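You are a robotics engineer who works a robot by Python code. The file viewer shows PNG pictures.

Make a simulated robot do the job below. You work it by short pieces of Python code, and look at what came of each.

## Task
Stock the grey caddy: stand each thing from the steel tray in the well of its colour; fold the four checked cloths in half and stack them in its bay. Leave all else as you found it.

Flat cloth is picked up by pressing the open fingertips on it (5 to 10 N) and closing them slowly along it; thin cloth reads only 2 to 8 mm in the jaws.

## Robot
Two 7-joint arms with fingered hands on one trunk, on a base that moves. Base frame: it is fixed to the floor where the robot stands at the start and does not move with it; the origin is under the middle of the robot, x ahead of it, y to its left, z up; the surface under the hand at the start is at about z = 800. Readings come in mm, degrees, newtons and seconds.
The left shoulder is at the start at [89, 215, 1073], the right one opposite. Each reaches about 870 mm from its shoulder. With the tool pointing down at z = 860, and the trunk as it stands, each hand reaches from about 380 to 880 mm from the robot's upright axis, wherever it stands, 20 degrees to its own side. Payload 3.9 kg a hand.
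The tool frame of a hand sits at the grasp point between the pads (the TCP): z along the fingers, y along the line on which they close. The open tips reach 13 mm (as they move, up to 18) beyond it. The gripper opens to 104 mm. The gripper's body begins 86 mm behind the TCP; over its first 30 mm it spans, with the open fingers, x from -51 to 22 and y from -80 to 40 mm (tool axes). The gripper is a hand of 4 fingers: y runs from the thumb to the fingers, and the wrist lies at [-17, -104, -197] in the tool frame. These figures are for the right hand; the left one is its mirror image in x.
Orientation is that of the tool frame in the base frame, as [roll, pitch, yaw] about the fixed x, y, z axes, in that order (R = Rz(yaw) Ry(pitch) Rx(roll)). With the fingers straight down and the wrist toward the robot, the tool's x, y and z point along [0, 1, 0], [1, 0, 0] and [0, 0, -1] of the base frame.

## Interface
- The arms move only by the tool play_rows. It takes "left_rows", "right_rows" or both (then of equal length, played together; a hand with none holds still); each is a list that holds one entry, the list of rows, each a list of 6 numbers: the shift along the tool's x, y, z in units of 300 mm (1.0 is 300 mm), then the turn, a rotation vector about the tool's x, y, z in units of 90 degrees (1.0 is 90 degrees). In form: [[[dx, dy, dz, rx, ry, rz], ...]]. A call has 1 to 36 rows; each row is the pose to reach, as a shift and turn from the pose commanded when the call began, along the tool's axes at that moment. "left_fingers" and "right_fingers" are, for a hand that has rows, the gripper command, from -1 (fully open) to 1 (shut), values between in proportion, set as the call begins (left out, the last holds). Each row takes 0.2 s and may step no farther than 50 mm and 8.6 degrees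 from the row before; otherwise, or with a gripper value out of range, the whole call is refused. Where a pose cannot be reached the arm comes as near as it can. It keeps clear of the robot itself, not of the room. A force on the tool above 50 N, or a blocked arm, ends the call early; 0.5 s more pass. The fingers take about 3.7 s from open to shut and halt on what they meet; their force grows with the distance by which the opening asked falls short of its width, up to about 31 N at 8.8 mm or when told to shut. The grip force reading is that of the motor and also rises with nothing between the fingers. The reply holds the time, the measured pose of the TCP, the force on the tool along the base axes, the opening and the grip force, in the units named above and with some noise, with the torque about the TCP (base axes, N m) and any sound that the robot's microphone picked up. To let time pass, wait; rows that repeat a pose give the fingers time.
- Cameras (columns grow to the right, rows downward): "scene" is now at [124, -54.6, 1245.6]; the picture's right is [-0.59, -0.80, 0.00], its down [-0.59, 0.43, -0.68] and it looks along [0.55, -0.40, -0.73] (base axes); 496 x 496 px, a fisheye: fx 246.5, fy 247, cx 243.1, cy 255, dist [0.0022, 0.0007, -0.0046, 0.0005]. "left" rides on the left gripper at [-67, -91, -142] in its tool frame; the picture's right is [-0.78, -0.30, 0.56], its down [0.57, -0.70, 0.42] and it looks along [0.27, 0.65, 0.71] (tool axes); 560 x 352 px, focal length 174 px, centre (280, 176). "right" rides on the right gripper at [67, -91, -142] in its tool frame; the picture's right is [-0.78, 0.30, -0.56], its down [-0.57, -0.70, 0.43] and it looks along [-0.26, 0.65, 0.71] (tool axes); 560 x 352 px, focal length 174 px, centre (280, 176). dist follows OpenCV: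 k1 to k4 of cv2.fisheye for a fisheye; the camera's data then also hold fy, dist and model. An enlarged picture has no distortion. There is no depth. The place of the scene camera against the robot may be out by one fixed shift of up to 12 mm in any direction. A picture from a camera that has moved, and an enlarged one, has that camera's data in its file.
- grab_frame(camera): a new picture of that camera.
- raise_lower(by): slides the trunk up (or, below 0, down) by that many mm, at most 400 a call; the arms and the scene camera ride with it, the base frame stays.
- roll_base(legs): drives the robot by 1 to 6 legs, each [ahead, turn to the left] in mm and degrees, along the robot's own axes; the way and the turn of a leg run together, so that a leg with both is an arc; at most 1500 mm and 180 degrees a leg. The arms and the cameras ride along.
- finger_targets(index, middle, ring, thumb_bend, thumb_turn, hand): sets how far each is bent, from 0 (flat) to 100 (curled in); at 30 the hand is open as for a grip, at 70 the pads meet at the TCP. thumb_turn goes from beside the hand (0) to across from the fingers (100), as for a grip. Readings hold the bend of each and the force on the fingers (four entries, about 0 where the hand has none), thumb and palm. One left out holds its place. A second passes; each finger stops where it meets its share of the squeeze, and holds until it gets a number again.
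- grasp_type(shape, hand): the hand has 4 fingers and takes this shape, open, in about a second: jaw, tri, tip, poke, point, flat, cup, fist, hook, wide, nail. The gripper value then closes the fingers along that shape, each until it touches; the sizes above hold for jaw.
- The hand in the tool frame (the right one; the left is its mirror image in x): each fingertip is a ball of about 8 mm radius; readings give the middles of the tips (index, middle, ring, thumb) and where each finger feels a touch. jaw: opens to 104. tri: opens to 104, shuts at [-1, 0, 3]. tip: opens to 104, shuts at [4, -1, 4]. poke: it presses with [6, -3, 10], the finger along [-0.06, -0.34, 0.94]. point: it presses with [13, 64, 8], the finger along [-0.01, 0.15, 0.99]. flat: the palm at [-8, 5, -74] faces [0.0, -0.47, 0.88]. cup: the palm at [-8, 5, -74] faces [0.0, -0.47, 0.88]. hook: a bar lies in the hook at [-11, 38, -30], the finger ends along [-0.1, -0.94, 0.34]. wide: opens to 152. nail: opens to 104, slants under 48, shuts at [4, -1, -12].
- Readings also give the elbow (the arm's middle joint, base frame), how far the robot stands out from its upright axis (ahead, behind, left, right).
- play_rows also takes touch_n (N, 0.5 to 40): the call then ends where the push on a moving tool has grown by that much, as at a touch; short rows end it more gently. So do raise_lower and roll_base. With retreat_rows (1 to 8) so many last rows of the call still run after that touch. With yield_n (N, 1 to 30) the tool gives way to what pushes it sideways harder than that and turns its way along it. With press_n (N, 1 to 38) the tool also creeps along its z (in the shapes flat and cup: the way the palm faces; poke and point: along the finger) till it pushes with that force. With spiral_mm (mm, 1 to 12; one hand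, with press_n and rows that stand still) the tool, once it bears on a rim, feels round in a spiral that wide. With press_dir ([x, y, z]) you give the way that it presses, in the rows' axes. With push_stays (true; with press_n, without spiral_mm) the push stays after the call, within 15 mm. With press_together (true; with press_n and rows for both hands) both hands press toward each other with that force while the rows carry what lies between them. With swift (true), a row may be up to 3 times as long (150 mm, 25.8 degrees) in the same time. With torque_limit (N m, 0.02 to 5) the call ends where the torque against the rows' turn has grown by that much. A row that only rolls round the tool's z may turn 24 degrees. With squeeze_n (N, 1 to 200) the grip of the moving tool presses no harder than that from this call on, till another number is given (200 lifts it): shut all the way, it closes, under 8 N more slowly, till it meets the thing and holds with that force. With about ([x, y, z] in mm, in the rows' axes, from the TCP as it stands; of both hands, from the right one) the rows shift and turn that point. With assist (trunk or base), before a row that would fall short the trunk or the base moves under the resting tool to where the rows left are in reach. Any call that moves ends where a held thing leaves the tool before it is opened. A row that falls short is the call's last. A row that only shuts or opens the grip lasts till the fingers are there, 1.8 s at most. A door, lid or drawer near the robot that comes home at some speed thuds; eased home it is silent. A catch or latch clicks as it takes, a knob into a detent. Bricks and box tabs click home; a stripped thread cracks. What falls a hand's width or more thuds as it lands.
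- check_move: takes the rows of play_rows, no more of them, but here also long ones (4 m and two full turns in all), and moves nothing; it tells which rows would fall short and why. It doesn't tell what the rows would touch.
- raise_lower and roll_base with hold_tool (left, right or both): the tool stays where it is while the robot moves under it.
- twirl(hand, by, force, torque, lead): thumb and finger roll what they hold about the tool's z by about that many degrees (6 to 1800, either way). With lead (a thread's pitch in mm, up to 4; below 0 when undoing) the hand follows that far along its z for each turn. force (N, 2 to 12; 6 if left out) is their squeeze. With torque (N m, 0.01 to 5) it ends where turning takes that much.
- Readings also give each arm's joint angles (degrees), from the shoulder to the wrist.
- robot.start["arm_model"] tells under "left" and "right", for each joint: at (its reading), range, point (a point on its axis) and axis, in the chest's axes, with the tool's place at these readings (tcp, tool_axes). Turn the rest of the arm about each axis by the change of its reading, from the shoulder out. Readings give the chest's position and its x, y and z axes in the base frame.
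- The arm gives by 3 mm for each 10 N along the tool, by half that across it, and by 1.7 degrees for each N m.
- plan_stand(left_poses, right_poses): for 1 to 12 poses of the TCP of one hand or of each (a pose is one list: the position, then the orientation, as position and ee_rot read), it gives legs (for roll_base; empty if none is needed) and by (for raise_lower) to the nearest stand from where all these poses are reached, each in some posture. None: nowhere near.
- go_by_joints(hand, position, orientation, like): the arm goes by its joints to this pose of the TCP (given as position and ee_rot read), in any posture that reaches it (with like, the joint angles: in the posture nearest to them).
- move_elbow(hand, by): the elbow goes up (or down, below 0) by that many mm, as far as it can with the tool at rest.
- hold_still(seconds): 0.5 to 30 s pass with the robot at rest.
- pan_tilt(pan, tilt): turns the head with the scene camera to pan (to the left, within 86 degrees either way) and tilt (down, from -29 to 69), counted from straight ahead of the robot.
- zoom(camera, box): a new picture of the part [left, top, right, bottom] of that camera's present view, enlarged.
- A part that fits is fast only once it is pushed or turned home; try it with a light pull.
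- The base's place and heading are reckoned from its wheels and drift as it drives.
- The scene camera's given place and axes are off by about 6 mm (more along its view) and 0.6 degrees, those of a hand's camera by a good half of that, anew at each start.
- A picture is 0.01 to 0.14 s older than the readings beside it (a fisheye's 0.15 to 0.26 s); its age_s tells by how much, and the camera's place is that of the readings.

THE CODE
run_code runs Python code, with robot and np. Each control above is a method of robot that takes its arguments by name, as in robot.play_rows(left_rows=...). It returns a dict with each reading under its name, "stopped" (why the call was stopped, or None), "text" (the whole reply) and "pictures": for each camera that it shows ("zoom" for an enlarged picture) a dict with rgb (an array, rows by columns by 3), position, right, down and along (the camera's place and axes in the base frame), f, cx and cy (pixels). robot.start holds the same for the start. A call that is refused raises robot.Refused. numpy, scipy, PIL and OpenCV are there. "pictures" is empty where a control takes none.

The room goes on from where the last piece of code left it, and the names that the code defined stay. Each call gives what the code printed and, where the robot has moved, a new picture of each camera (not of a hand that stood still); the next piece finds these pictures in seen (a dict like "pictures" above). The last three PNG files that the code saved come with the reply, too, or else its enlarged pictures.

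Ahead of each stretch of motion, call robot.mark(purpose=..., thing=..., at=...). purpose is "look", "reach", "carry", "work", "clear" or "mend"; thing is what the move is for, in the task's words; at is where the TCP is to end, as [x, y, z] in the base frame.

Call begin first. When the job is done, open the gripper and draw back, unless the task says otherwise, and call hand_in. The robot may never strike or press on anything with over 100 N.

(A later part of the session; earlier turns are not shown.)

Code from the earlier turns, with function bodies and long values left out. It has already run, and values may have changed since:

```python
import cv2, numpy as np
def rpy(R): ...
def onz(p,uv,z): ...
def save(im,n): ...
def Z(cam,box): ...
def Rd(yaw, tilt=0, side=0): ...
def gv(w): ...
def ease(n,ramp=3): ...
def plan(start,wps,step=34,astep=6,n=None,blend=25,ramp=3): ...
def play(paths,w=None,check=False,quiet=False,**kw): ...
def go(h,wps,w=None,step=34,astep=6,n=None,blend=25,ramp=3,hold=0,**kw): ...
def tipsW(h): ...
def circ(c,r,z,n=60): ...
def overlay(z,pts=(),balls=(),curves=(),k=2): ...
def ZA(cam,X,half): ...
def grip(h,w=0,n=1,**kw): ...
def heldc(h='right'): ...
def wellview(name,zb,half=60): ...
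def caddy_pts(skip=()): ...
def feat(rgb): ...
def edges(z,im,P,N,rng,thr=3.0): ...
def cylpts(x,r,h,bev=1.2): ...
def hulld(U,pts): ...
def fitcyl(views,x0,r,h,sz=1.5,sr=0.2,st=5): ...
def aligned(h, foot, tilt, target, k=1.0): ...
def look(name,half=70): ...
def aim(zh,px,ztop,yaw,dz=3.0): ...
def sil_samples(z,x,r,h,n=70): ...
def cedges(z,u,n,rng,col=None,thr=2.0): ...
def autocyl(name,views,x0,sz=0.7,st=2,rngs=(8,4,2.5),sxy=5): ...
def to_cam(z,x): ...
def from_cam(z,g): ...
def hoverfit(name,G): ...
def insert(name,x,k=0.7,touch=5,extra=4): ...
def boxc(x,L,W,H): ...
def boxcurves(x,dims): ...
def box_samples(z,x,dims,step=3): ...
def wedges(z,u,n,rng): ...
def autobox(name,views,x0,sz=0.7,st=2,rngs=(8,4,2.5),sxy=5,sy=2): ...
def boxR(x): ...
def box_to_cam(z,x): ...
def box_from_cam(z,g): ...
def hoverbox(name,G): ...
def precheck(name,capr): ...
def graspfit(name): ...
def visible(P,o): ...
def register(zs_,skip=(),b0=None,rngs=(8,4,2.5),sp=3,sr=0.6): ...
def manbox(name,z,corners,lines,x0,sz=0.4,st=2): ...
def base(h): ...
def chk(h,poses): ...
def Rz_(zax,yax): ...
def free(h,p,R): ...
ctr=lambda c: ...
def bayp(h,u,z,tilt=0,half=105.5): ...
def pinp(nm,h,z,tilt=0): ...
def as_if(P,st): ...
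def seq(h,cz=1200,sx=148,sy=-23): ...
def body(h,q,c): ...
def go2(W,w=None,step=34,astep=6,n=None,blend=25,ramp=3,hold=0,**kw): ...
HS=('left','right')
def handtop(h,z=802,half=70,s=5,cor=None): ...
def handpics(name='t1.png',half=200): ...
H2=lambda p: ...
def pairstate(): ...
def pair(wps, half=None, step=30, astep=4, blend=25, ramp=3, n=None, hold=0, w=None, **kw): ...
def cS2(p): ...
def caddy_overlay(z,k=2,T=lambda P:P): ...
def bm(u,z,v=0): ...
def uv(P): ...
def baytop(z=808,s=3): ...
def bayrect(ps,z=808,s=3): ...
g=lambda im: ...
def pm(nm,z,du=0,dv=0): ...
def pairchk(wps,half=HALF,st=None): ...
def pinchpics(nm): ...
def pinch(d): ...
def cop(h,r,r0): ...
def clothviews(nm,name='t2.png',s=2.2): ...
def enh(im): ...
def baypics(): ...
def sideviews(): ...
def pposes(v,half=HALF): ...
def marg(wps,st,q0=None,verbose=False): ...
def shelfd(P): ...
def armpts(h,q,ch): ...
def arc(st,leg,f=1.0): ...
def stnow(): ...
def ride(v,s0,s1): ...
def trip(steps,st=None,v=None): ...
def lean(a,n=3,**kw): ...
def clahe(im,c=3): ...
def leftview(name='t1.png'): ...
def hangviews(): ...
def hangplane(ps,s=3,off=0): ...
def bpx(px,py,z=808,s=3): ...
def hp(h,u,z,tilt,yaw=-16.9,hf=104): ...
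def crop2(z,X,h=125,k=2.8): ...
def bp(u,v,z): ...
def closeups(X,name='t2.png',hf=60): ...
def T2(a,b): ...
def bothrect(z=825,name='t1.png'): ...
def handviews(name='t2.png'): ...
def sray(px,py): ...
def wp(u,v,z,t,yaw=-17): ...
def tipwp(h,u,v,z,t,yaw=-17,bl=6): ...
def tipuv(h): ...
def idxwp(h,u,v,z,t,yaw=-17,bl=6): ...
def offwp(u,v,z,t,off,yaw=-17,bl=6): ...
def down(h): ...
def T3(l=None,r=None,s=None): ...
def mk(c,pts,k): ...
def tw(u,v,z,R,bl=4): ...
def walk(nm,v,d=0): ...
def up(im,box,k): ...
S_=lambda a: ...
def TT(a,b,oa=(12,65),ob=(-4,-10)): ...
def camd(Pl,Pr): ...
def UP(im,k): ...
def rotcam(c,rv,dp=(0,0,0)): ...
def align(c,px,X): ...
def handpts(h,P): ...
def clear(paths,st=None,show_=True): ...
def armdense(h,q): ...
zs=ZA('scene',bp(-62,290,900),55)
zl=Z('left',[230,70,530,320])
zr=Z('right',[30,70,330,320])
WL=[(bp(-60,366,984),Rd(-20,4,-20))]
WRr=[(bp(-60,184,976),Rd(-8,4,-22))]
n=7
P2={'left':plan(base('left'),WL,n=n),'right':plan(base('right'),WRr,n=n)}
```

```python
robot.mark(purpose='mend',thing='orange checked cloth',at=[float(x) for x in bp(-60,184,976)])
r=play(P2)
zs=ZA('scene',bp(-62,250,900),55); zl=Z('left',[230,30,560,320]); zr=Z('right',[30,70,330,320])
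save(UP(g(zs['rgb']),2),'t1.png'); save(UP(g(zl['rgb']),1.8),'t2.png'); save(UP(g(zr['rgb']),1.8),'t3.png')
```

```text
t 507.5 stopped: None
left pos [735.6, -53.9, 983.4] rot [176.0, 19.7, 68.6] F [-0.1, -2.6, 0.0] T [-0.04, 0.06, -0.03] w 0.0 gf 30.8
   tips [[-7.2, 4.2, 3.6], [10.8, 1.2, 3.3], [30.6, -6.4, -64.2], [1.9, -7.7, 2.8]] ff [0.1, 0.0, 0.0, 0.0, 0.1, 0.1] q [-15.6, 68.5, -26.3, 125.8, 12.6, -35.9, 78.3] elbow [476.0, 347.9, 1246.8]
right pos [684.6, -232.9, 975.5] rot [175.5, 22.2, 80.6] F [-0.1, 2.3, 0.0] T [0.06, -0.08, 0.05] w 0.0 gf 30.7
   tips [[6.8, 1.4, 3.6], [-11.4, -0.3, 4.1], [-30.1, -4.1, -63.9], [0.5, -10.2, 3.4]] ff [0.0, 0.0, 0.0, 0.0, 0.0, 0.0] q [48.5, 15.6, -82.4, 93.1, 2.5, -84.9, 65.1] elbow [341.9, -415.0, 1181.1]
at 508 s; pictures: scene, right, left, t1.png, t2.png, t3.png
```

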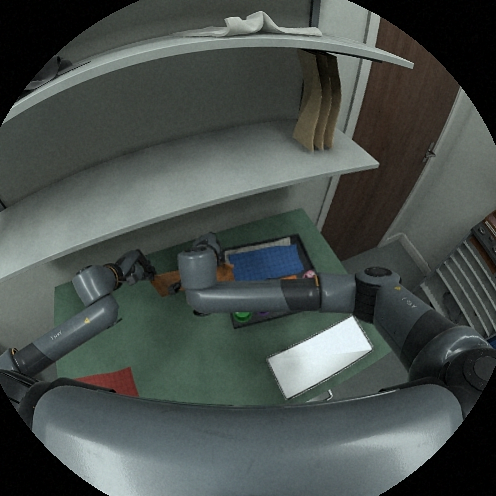

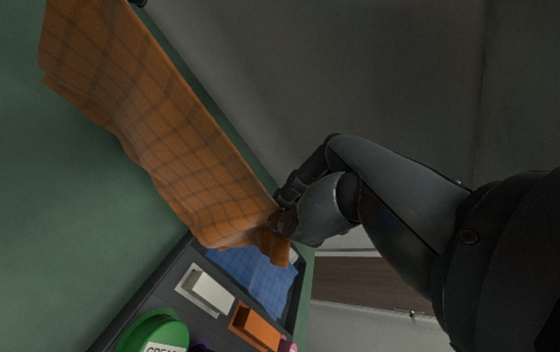

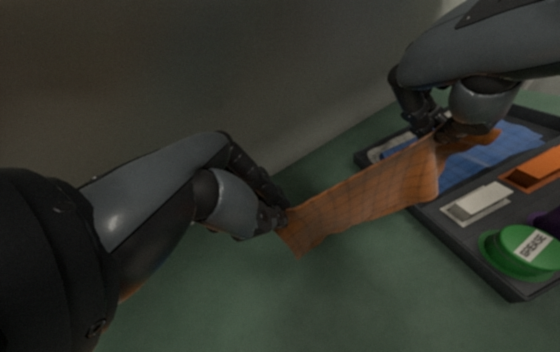

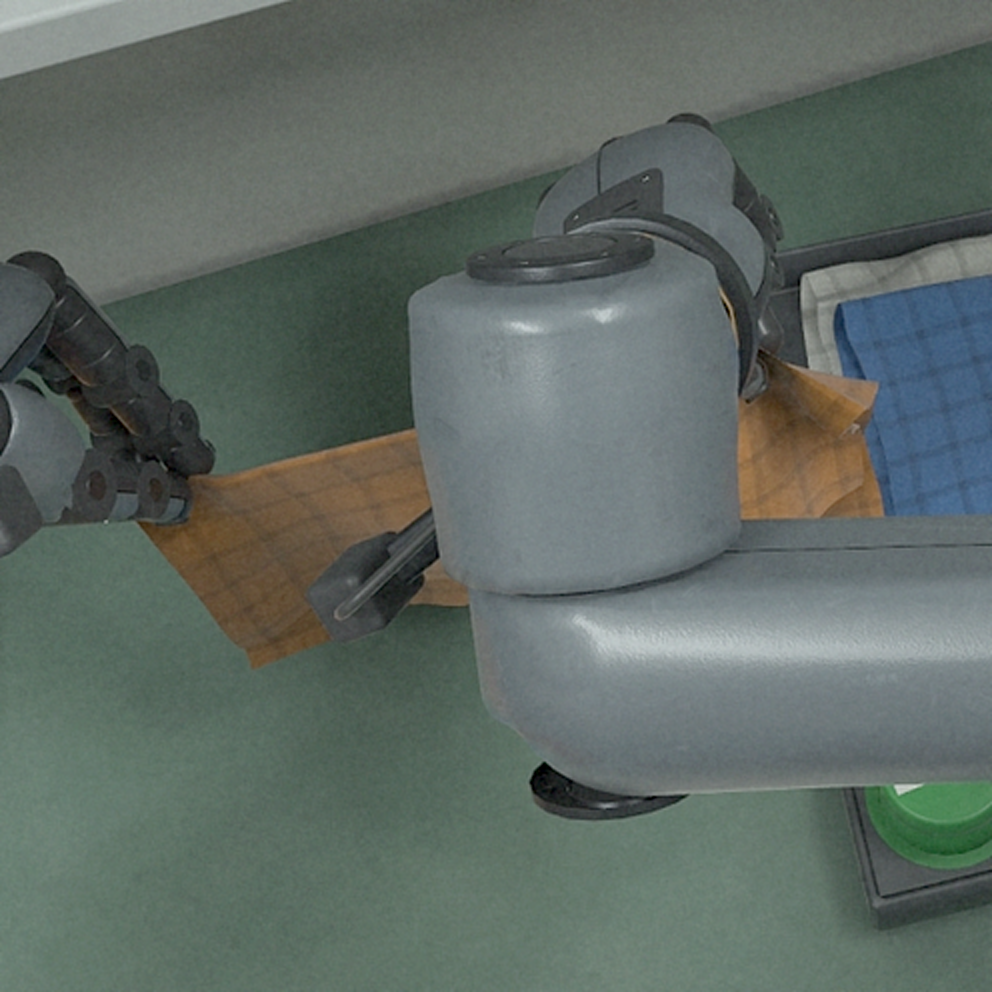

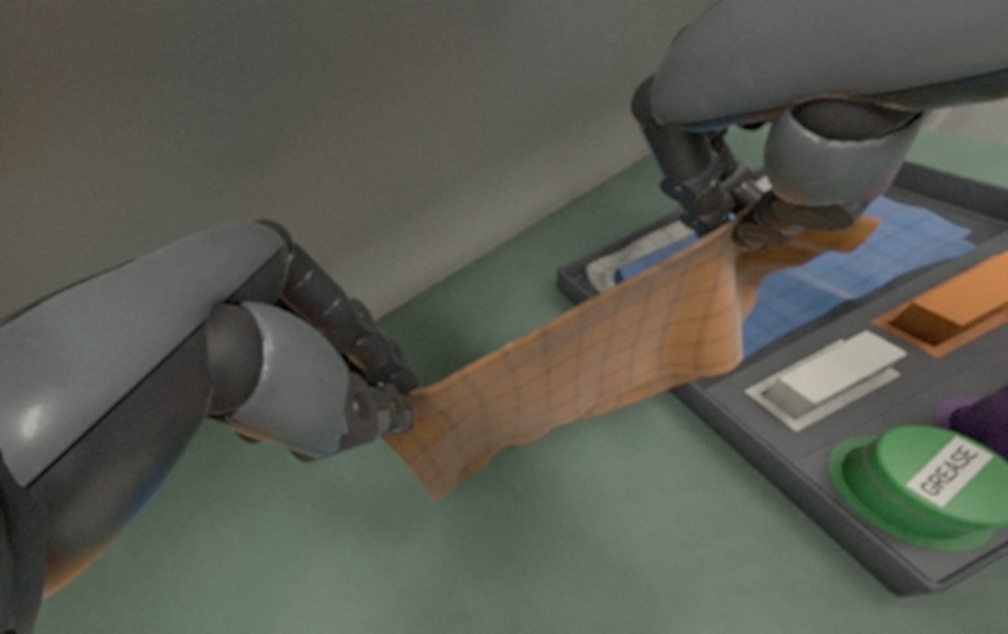

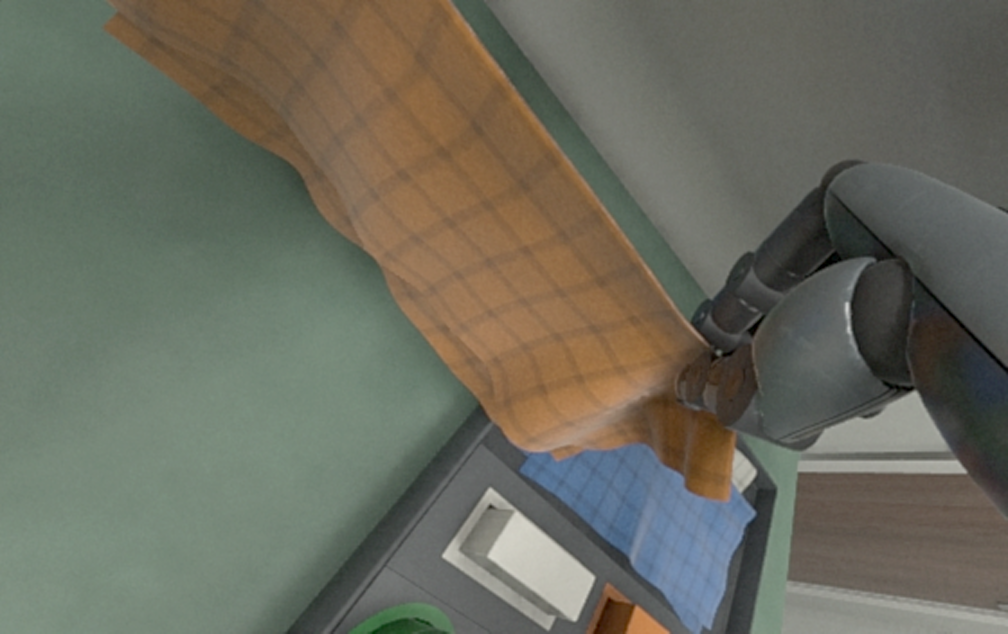

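```python
zsc=cS2(zs)
print('far hem L',uv(onz(zsc,np.array((253,668))/2,838)),'near hem L',uv(onz(zsc,np.array((243,648))/2,866)),'crest end',uv(onz(zsc,np.array((878,382))/2,965)))
print(T3(l=(436,500),r=(105,27)))
def LW(u,z,t,v=124,sl=-14,sr=-20,dz=-9,sp=180): return {'left':(bp(u+3,v,z),Rd(-20,t,sl)),'right':(bp(u-3,v-sp,z+dz),Rd(-8,t,sr))}
def two(Ws,n=None,**kw):
    W={h:[w[h] for w in Ws] for h in HS}
    if n is None: n=max(len(plan(base(h),W[h],**kw)) for h in HS)
    return {h:plan(base(h),W[h],n=n,**kw) for h in HS}
Pc=two([LW(-58,986,4,v=200,sl=-18),LW(-58,975,4,sl=-16)],step=28)
clear(Pc)
Wl=[LW(-50,940,2),LW(-36,915,-2),LW(3,888,-8),LW(42,858,-14)]
Pl={h:plan(Pc[h][-1],[w[h] for w in Wl],n=12) for h in HS}
r=play({h:Pc[h]+Pl[h] for h in HS},check=True)
print([round(camd(a,b)[0]) for a,b in zip(Pl['left'],Pl['right'])],[round(np.linalg.norm(a[0]-b[0])) for a,b in zip(Pc['left']+Pl['left'],Pc['right']+Pl['right'])])
```

```text
far hem L [-66.2 377.3 838. ] near hem L [-71.7 373.4 866. ] crest end [-76.1 126.6 965. ]
(array([-68.4, 380.9, 844.8]), [6.3, 6.3])
l [-60 362 984] hand 90 arm 79 cam 100 ep 0 j4:18 | r [-60 176 976] hand 90 arm 108 cam 161 ep 0 j6:30 | cams 97
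l [-59 347 984] hand 90 arm 80 cam 101 ep 0 j4:18 | r [-60 161 976] hand 89 arm 110 cam 161 ep 0 j6:31 | cams 97
l [-59 323 984] hand 89 arm 81 cam 102 ep 0 j4:18 | r [-60 138 976] hand 89 arm 112 cam 162 ep 0 j6:32 | cams 96
l [-58 296 984] hand 89 arm 82 cam 103 ep 0 j4:18 | r [-60 112 976] hand 89 arm 114 cam 163 ep 0 j6:34 | cams 95
l [-57 270 985] hand 88 arm 83 cam 104 ep 0 j4:19 | r [-61  86 976] hand 89 arm 117 cam 164 ep 0 j6:36 | cams 94
l [-56 243 985] hand 88 arm 84 cam 105 ep 0 j4:21 | r [-61  60 977] hand 90 arm 119 cam 165 ep 0 j4:37 | cams 93
l [-56 216 986] hand 87 arm 85 cam 107 ep 0 j4:22 | r [-61  34 977] hand 90 arm 122 cam 166 ep 0 j4:36 | cams 92
l [-55 190 984] hand 89 arm 88 cam 110 ep 0 j4:25 | r [-61   8 975] hand 92 arm 126 cam 169 ep 0 j4:35 | cams 91
l [-55 164 981] hand 92 arm 93 cam 115 ep 0 j4:28 | r [-61 -18 972] hand 97 arm 130 cam 173 ep 0 j4:34 | cams 88
l [-55 142 978] hand 95 arm 96 cam 120 ep 0 j4:31 | r [-61 -39 968] hand 100 arm 134 cam 177 ep 0 j4:35 | cams 87
l [-55 128 976] hand 97 arm 99 cam 122 ep 0 j4:33 | r [-61 -52 967] hand 102 arm 137 cam 180 ep 0 j4:35 | cams 86
l [-55 124 975] hand 97 arm 100 cam 123 ep 0 j4:34 | r [-61 -56 966] hand 103 arm 137 cam 181 ep 0 j4:35 | cams 85
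every row is in reach
left fingertips at the last pose, as now bent (base frame): [[769.0, -327.0, 854.0], [772.0, -309.0, 852.0], [792.0, -279.0, 912.0], [761.0, -314.0, 856.0]]
right fingertips at the last pose, as now bent (base frame): [[716.0, -485.0, 843.0], [713.0, -502.0, 850.0], [727.0, -498.0, 919.0], [705.0, -490.0, 849.0]]
[85, 84, 81, 80, 80, 80, 79, 79, 79, 78, 78, 78] [186, 186, 185, 185, 184, 183, 183, 182, 181, 181, 180, 180, 180, 180, 180, 180, 180, 180, 180, 180, 180, 180, 180, 180]
at 508 s; pictures: scene
```

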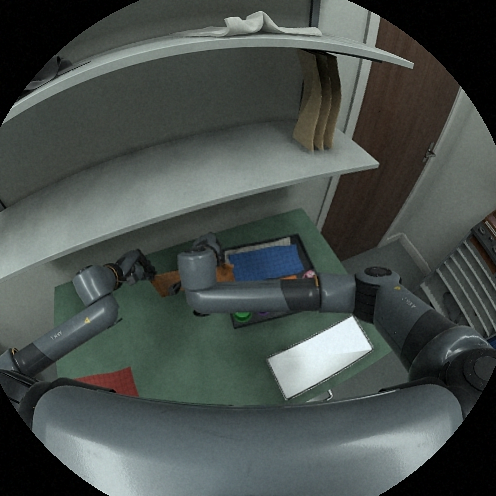

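```python
robot.mark(purpose='carry',thing='orange checked cloth',at=[float(x) for x in Pc['right'][-1][0]])
r=play(Pc)
zs=ZA('scene',bp(-55,10,880),55); zl=Z('left',[230,30,560,320]); zr=Z('right',[0,30,360,340])
save(UP(g(zs['rgb']),2),'t1.png'); save(UP(g(zl['rgb']),1.8),'t2.png'); save(UP(g(zr['rgb']),1.8),'t3.png')
```

```text
t 511.0 stopped: None
left pos [672.3, -290.7, 974.9] rot [175.9, 16.2, 68.9] F [0.6, 0.2, 0.0] T [-0.05, 0.06, -0.07] w 0.0 gf 30.8
   tips [[-7.2, 4.2, 3.6], [10.8, 1.2, 3.3], [30.6, -6.4, -64.2], [1.9, -7.7, 2.8]] ff [0.1, 0.0, 0.0, 0.1, 0.0, 0.0] q [16.7, 30.6, -53.3, 109.9, -4.5, -67.2, 81.8] elbow [524.0, 156.1, 1122.0]
right pos [618.3, -462.8, 966.6] rot [175.8, 20.4, 80.7] F [-0.6, -0.2, -0.2] T [0.03, -0.09, 0.05] w 0.0 gf 31.0
   tips [[6.8, 1.4, 3.6], [-11.4, -0.3, 4.1], [-30.1, -4.1, -63.9], [0.5, -10.2, 3.4]] ff [0.0, 0.0, 0.0, 0.0, 0.1, 0.0] q [39.2, 53.2, -74.2, 108.7, 5.5, -61.2, 58.9] elbow [205.1, -540.0, 1231.9]
at 511 s; pictures: scene, right, left, t1.png, t2.png, t3.png
```

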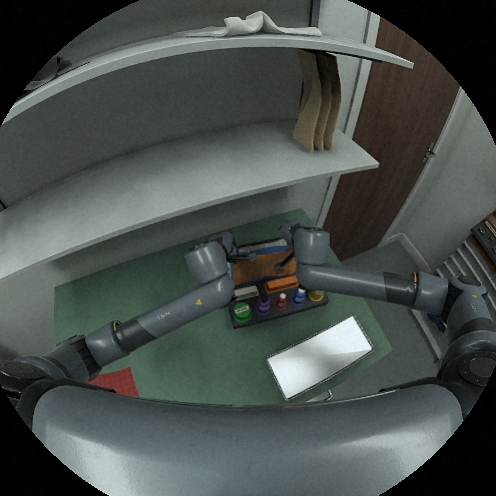

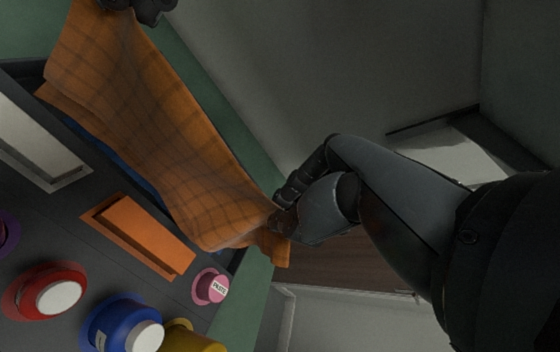

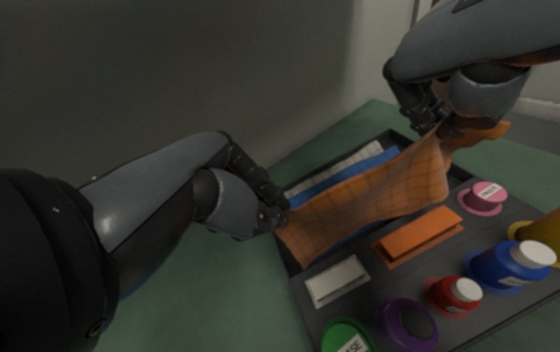

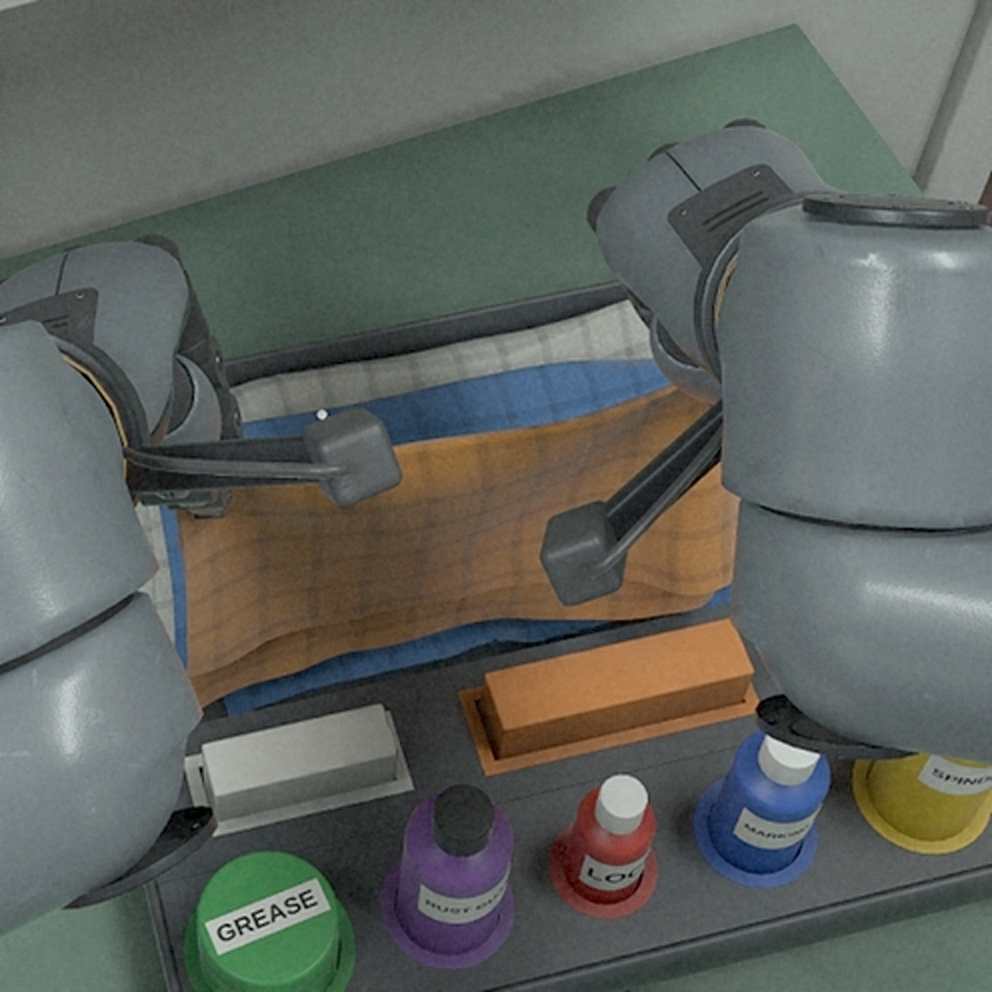

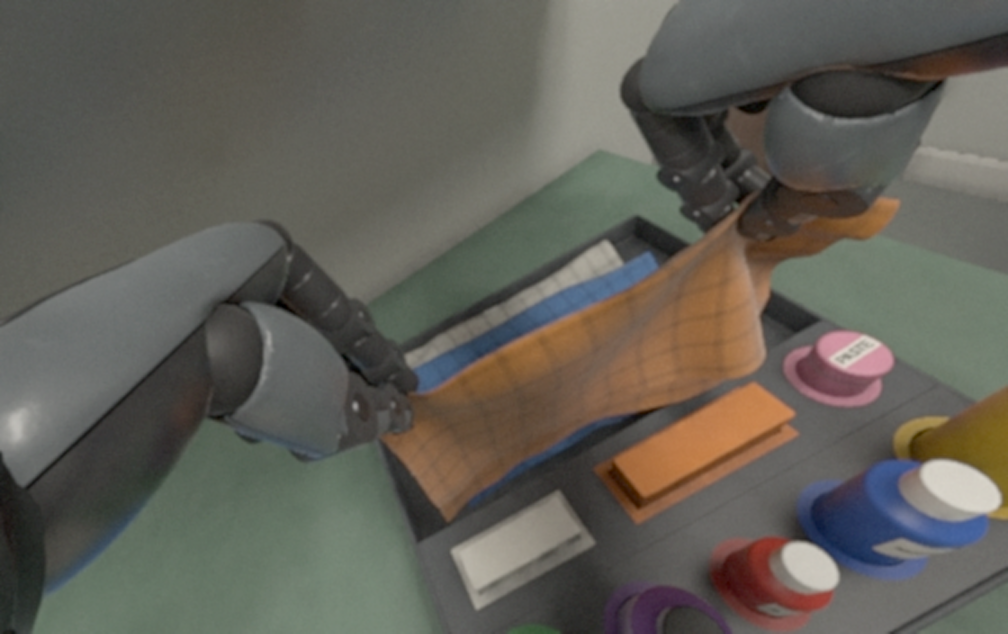

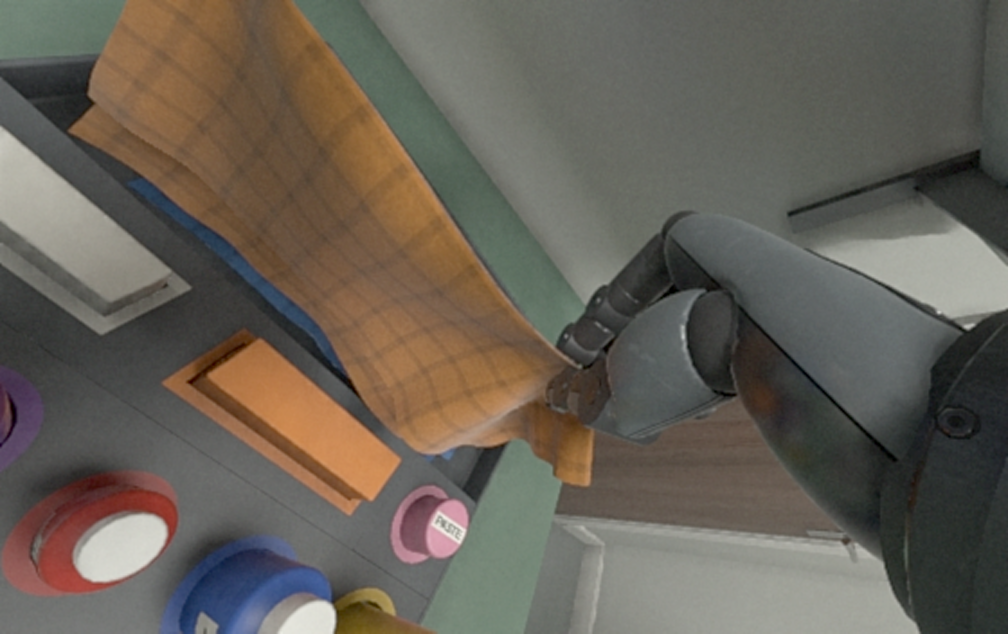

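```python
Wl=[LW(-48,942,2,sp=182),LW(-33,915,-2,sp=182),LW(5,888,-8,sp=182),LW(42,860,-14,sp=182)]
Pl=two(Wl,n=13)
robot.mark(purpose='carry',thing='orange checked cloth',at=[float(x) for x in Pl['right'][-1][0]])
r=play(Pl)
bothrect(825,'t1.png'); save(UP(g(ZA('scene',bp(0,10,830),48)['rgb']),2),'t2.png')
```

```text
t 514.1 stopped: None
left pos [769.9, -317.4, 859.3] rot [-165.6, 13.4, 73.3] F [0.3, -0.1, 0.1] T [-0.06, 0.03, -0.04] w 0.0 gf 31.3
   tips [[-7.2, 4.2, 3.6], [10.9, 0.8, 4.2], [30.6, -6.4, -64.2], [1.9, -7.7, 2.8]] ff [0.0, 0.0, 0.0, 0.0, 0.0, 0.0] q [35.8, 20.3, -52.8, 66.9, 27.1, -54.0, 66.1] elbow [569.8, 56.0, 1152.1]
right pos [715.1, -490.8, 851.2] rot [-165.3, 19.5, 87.0] F [-1.2, -0.2, 0.3] T [0.09, -0.19, 0.06] w 0.0 gf 31.1
   tips [[6.8, 1.4, 3.6], [-11.4, -0.3, 4.1], [-30.1, -4.1, -63.9], [0.5, -10.2, 3.4]] ff [0.0, 0.0, 0.0, 0.0, 0.1, 0.1] q [53.9, 20.9, -81.5, 52.7, 36.1, -48.9, 35.3] elbow [349.8, -441.9, 1211.0]
at 514 s; pictures: scene, right, left, t1.png, t2.png
```

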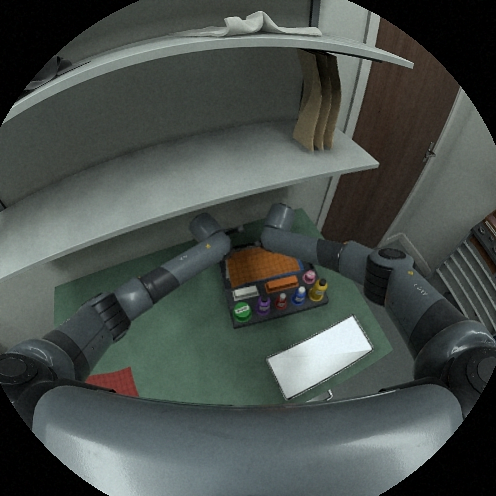

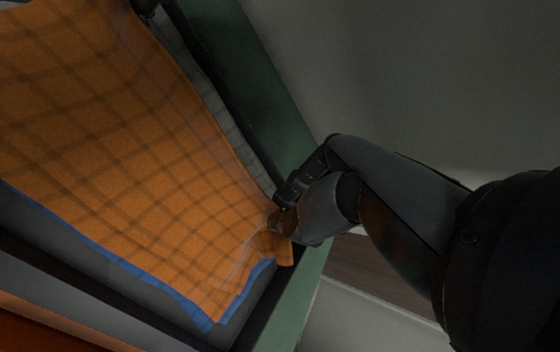

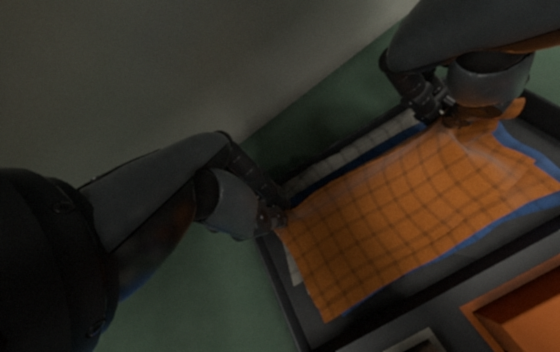

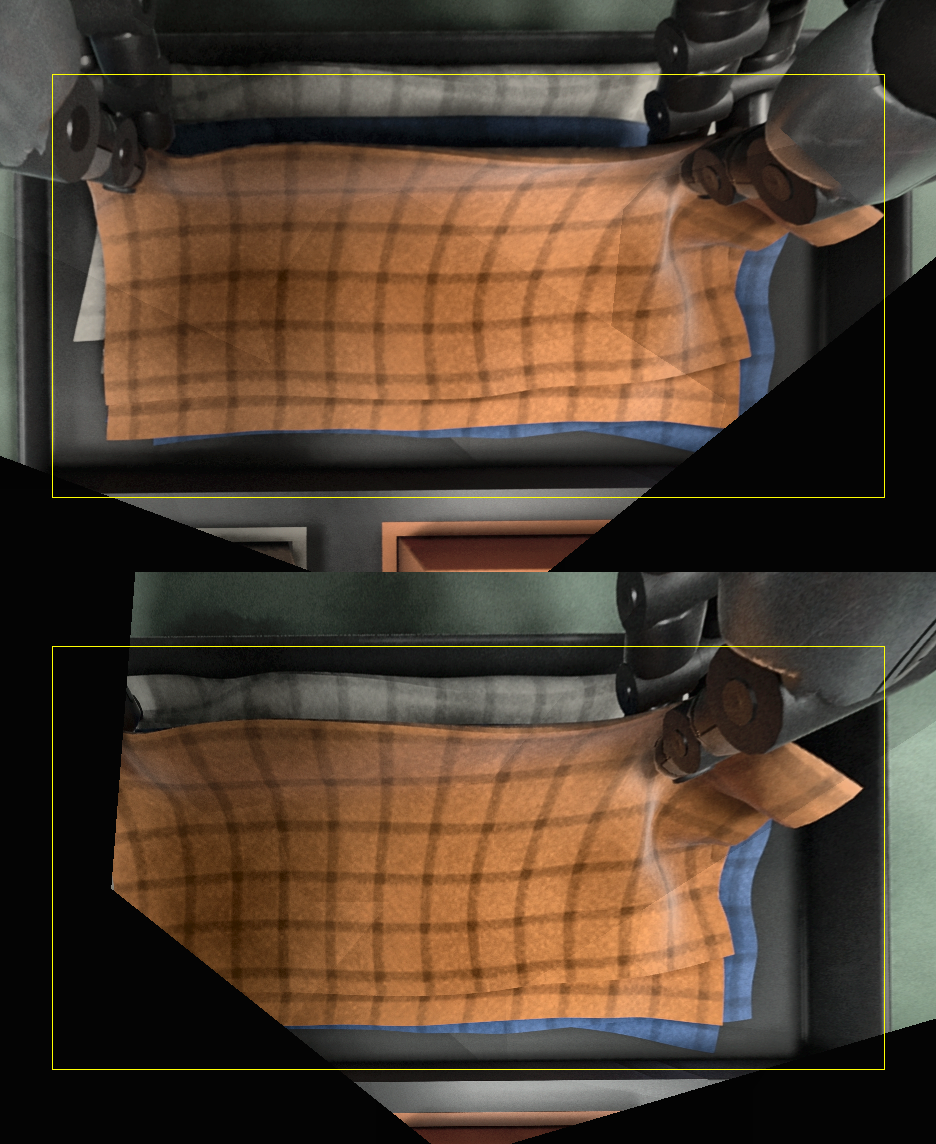

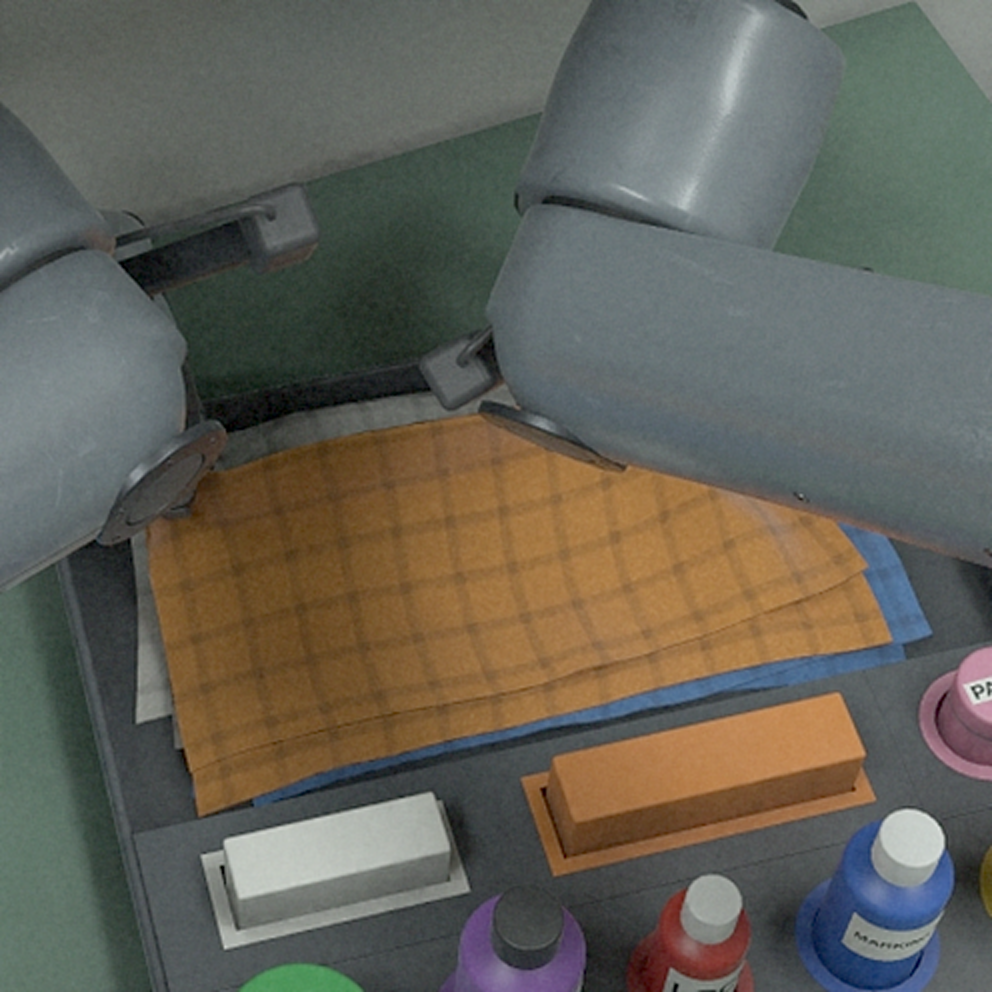

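```python
robot.mark(purpose='clear',thing='orange checked cloth',at=[float(x) for x in bp(36,-58,880)])
r=go2({'left':[(bp(44,124,856),Rd(-20,-14,-14))],'right':[(bp(34,-58,844),Rd(-8,-14,-17))]},n=3,quiet=True)
r=play({h:[base(h)]*2 for h in HS},w=26)
bothrect(825,'t1.png')
```

```text
t 516.2 stopped: None
left pos [769.3, -316.7, 855.0] rot [-165.1, 13.3, 73.5] F [0.6, 0.2, 0.3] T [-0.03, 0.07, -0.04] w 25.2 gf 0.2
   tips [[-9.2, 21.1, 3.9], [11.5, 20.9, 3.9], [29.7, -6.9, -53.4], [0.4, -22.1, 3.6]] ff [0.0, 0.1, 0.0, 0.1, 0.0, 0.0] q [35.8, 19.9, -52.9, 66.0, 27.5, -53.7, 65.8] elbow [569.0, 54.1, 1152.1]
right pos [710.0, -489.5, 844.1] rot [-165.4, 16.5, 86.4] F [-0.9, -0.5, 0.3] T [0.08, -0.12, 0.05] w 25.6 gf 0.0
   tips [[9.5, 21.0, 3.6], [-11.2, 21.0, 4.4], [-29.6, -7.7, -54.3], [0.6, -22.1, 2.8]] ff [0.1, 0.0, 0.1, 0.1, 0.0, 0.1] q [53.0, 21.7, -80.3, 53.1, 38.2, -47.3, 34.1] elbow [345.1, -445.0, 1207.9]
at 516 s; pictures: scene, right, left, t1.png
```

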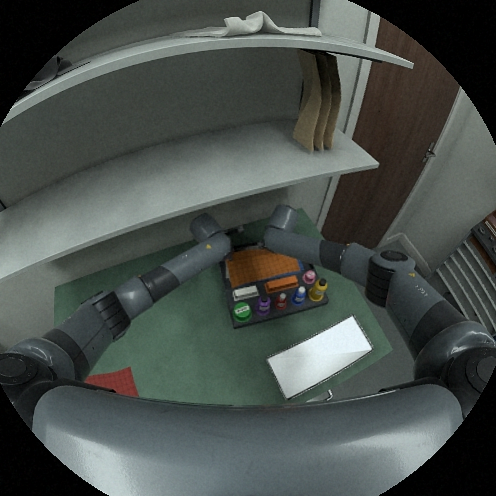

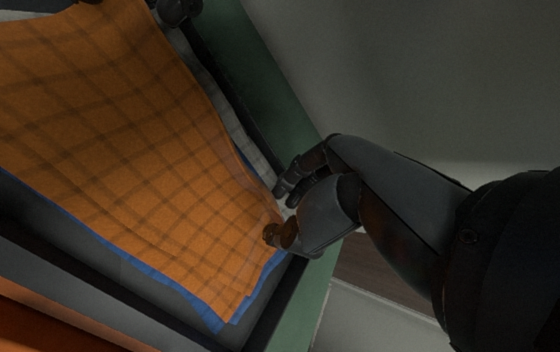

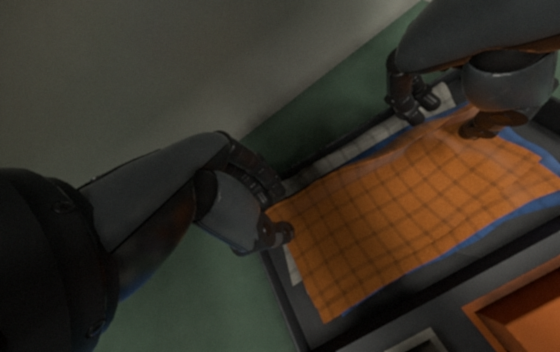

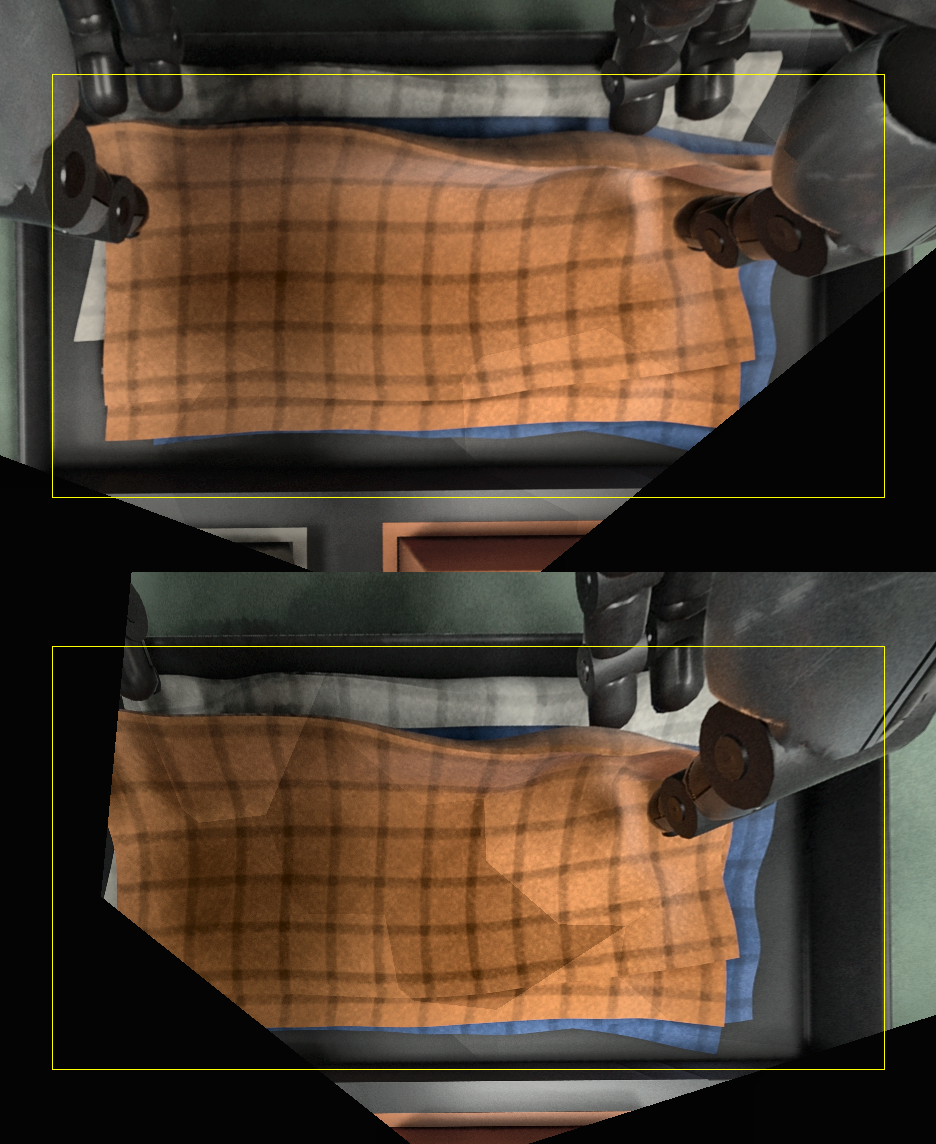

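```python
robot.mark(purpose='clear',thing='orange checked cloth',at=[float(x) for x in bp(30,-80,895)])
r=go2({'left':[(bp(48,128,880),Rd(-19,-11,-10)),(bp(32,128,900),Rd(-17,-4,-2))],'right':[(bp(38,-56,872),Rd(-9,-11,-13)),(bp(28,-80,896),Rd(-15,-4,-2))]},n=6)
bothrect(825,'t1.png'); zl=Z('left',[270,70,560,340]); zr=Z('right',[0,70,330,340])
save(UP(g(zl['rgb']),1.8),'t2.png'); save(UP(g(zr['rgb']),1.8),'t3.png')
```

```text
t 517.9 stopped: None
left pos [757.8, -310.1, 899.7] rot [-176.1, 2.3, 73.0] F [0.6, 0.1, -0.1] T [-0.03, 0.07, -0.03] w 25.2 gf 0.1
   tips [[-9.2, 21.1, 3.9], [11.5, 20.9, 3.9], [29.7, -6.9, -53.4], [0.4, -22.1, 3.6]] ff [0.0, 0.0, 0.0, 0.0, 0.0, 0.0] q [34.0, 22.0, -56.9, 78.7, 9.0, -67.6, 75.8] elbow [567.1, 68.1, 1147.0]
right pos [698.4, -509.3, 896.7] rot [-176.0, 2.0, 75.4] F [-0.2, -0.4, 0.5] T [0.06, 0.01, 0.02] w 25.6 gf 0.1
   tips [[9.5, 21.0, 3.6], [-11.2, 21.0, 4.4], [-29.6, -7.7, -54.3], [0.6, -22.1, 2.8]] ff [0.0, 0.0, 0.0, 0.0, 0.1, 0.1] q [46.1, 38.5, -70.1, 74.6, 36.2, -42.5, 45.7] elbow [277.0, -506.0, 1216.0]
at 518 s; pictures: scene, right, left, t1.png, t2.png, t3.png
```

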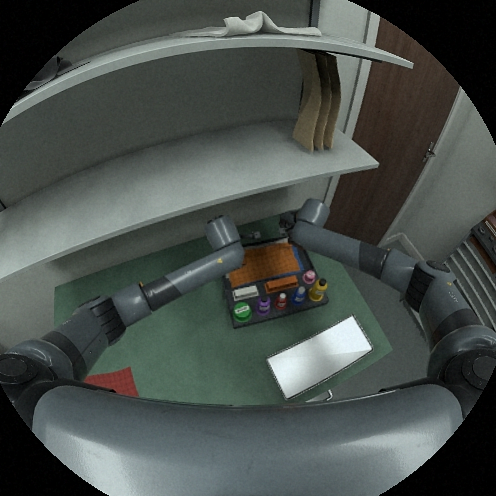

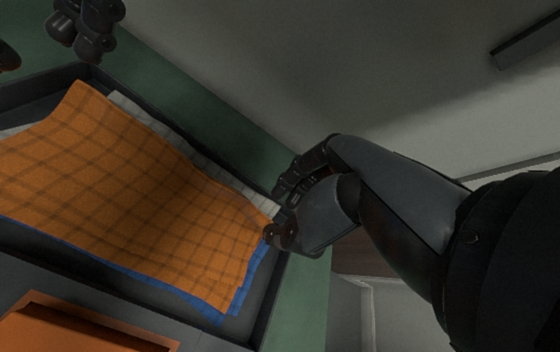

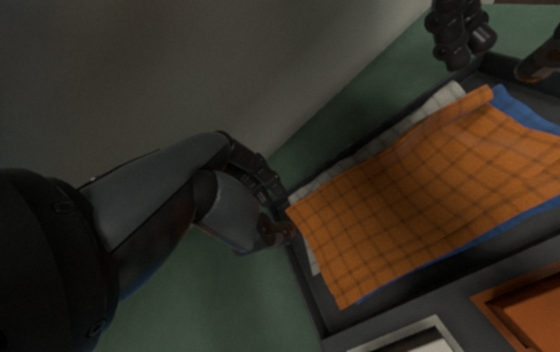

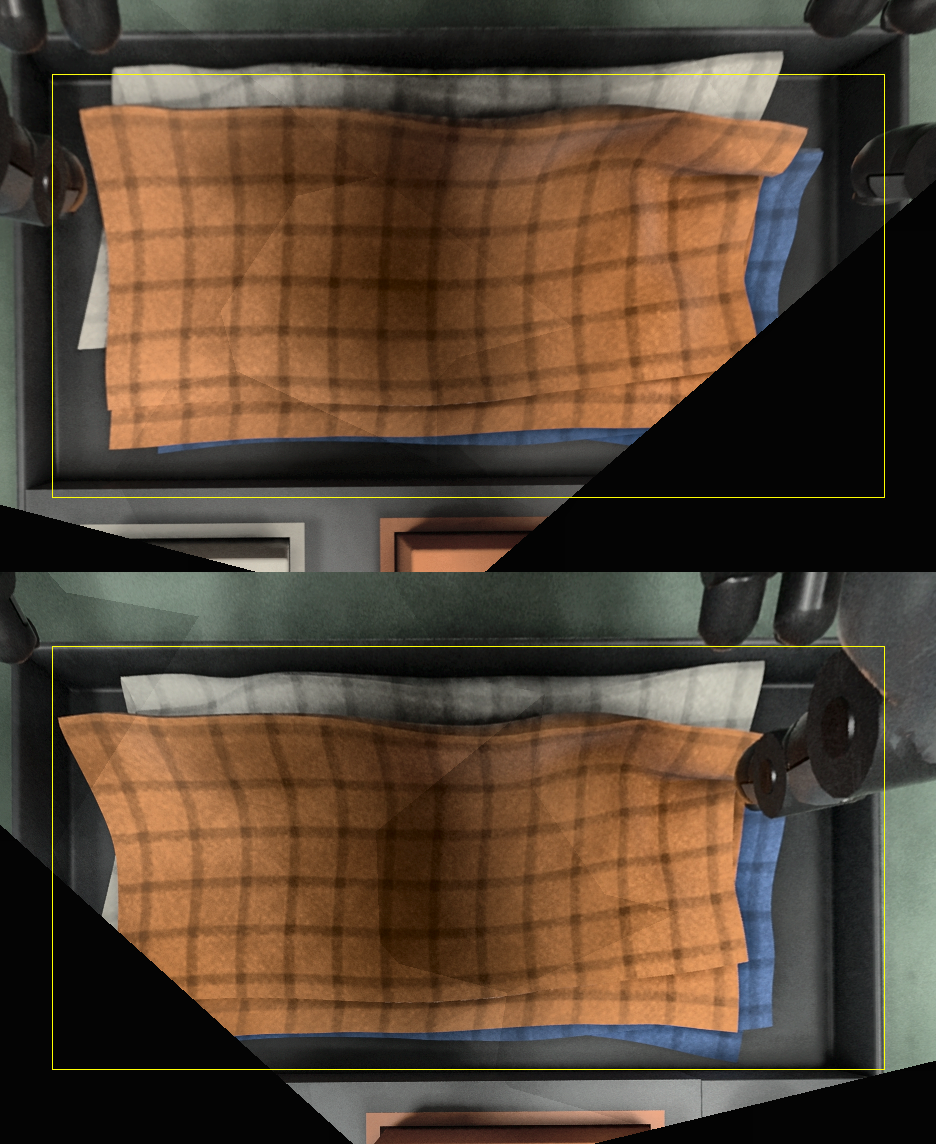

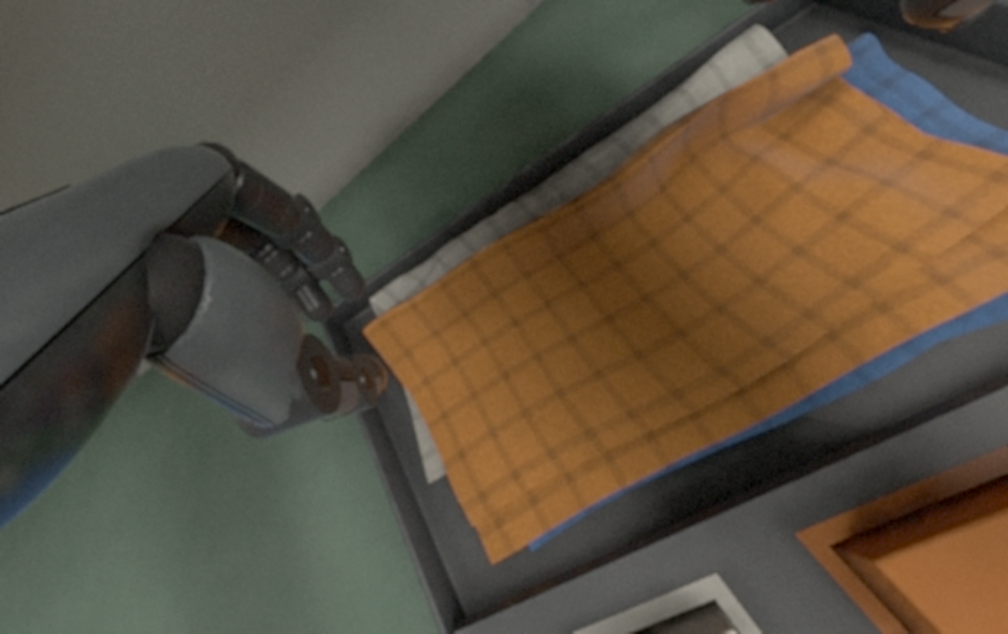

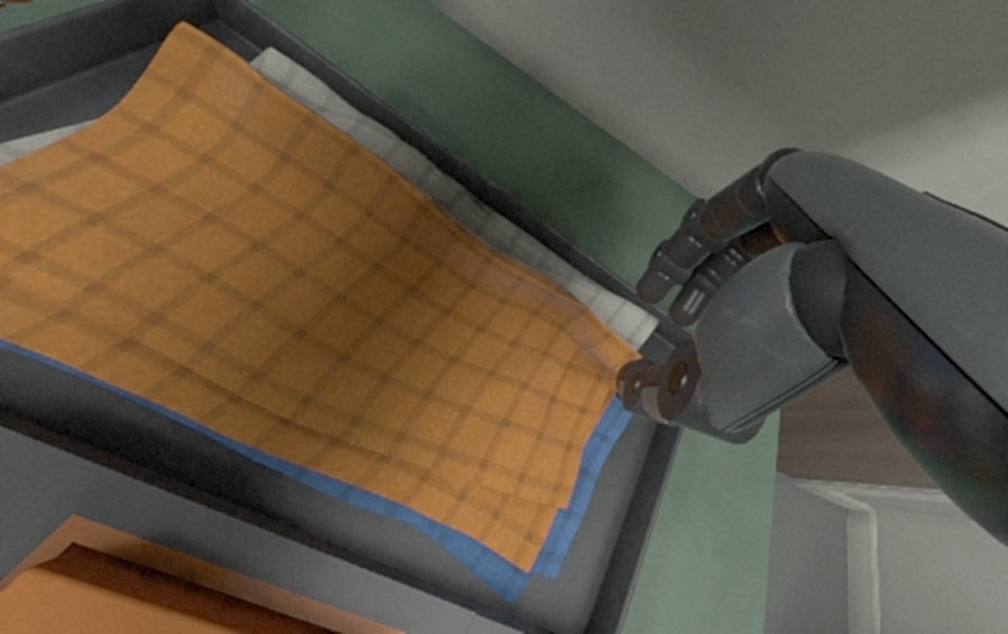

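```python
Rq=Rd(-16,-25); off=np.array([-0.85,21,4])
def tp(u,v,z): return (bp(u,v,z)-Rq@off,Rq)
robot.mark(purpose='mend',thing='orange checked cloth',at=[float(x) for x in tp(-45,-89,828)[0]])
r=go('right',[tp(-15,-86,868),tp(-28,-86,835)],quiet=True)
r=play({'right':[base('right')]*3},press_n=2,press_dir=down('right'))
print([uv(t) for t in tipsW('right')])
save(UP(g(Z('right',[130,130,370,340])['rgb']),1.6),'t2.png'); save(UP(g(Z('left',[380,70,560,260])['rgb']),1.6),'t3.png')
```

```text
t 521.1 stopped: None
right pos [625.0, -495.3, 844.7] rot [-155.3, 0.2, 74.1] F [-0.9, -0.7, 0.8] T [0.1, -0.11, -0.01] w 25.6 gf 0.1
   tips [[9.5, 21.0, 3.6], [-11.2, 21.0, 4.4], [-29.6, -7.7, -54.3], [0.6, -22.1, 2.8]] ff [0.1, 0.0, 0.1, 0.0, 0.0, 0.1] q [47.7, 36.1, -73.0, 69.2, 56.8, -54.5, 34.3] elbow [289.1, -498.0, 1216.0]
[array([-27.9, -77.1, 832.6]), array([-28.2, -97.8, 832. ]), array([ -29.8, -116. ,  897.4]), array([-66.7, -86. , 851.4])]
at 521 s; pictures: scene, right, t2.png, t3.png
```

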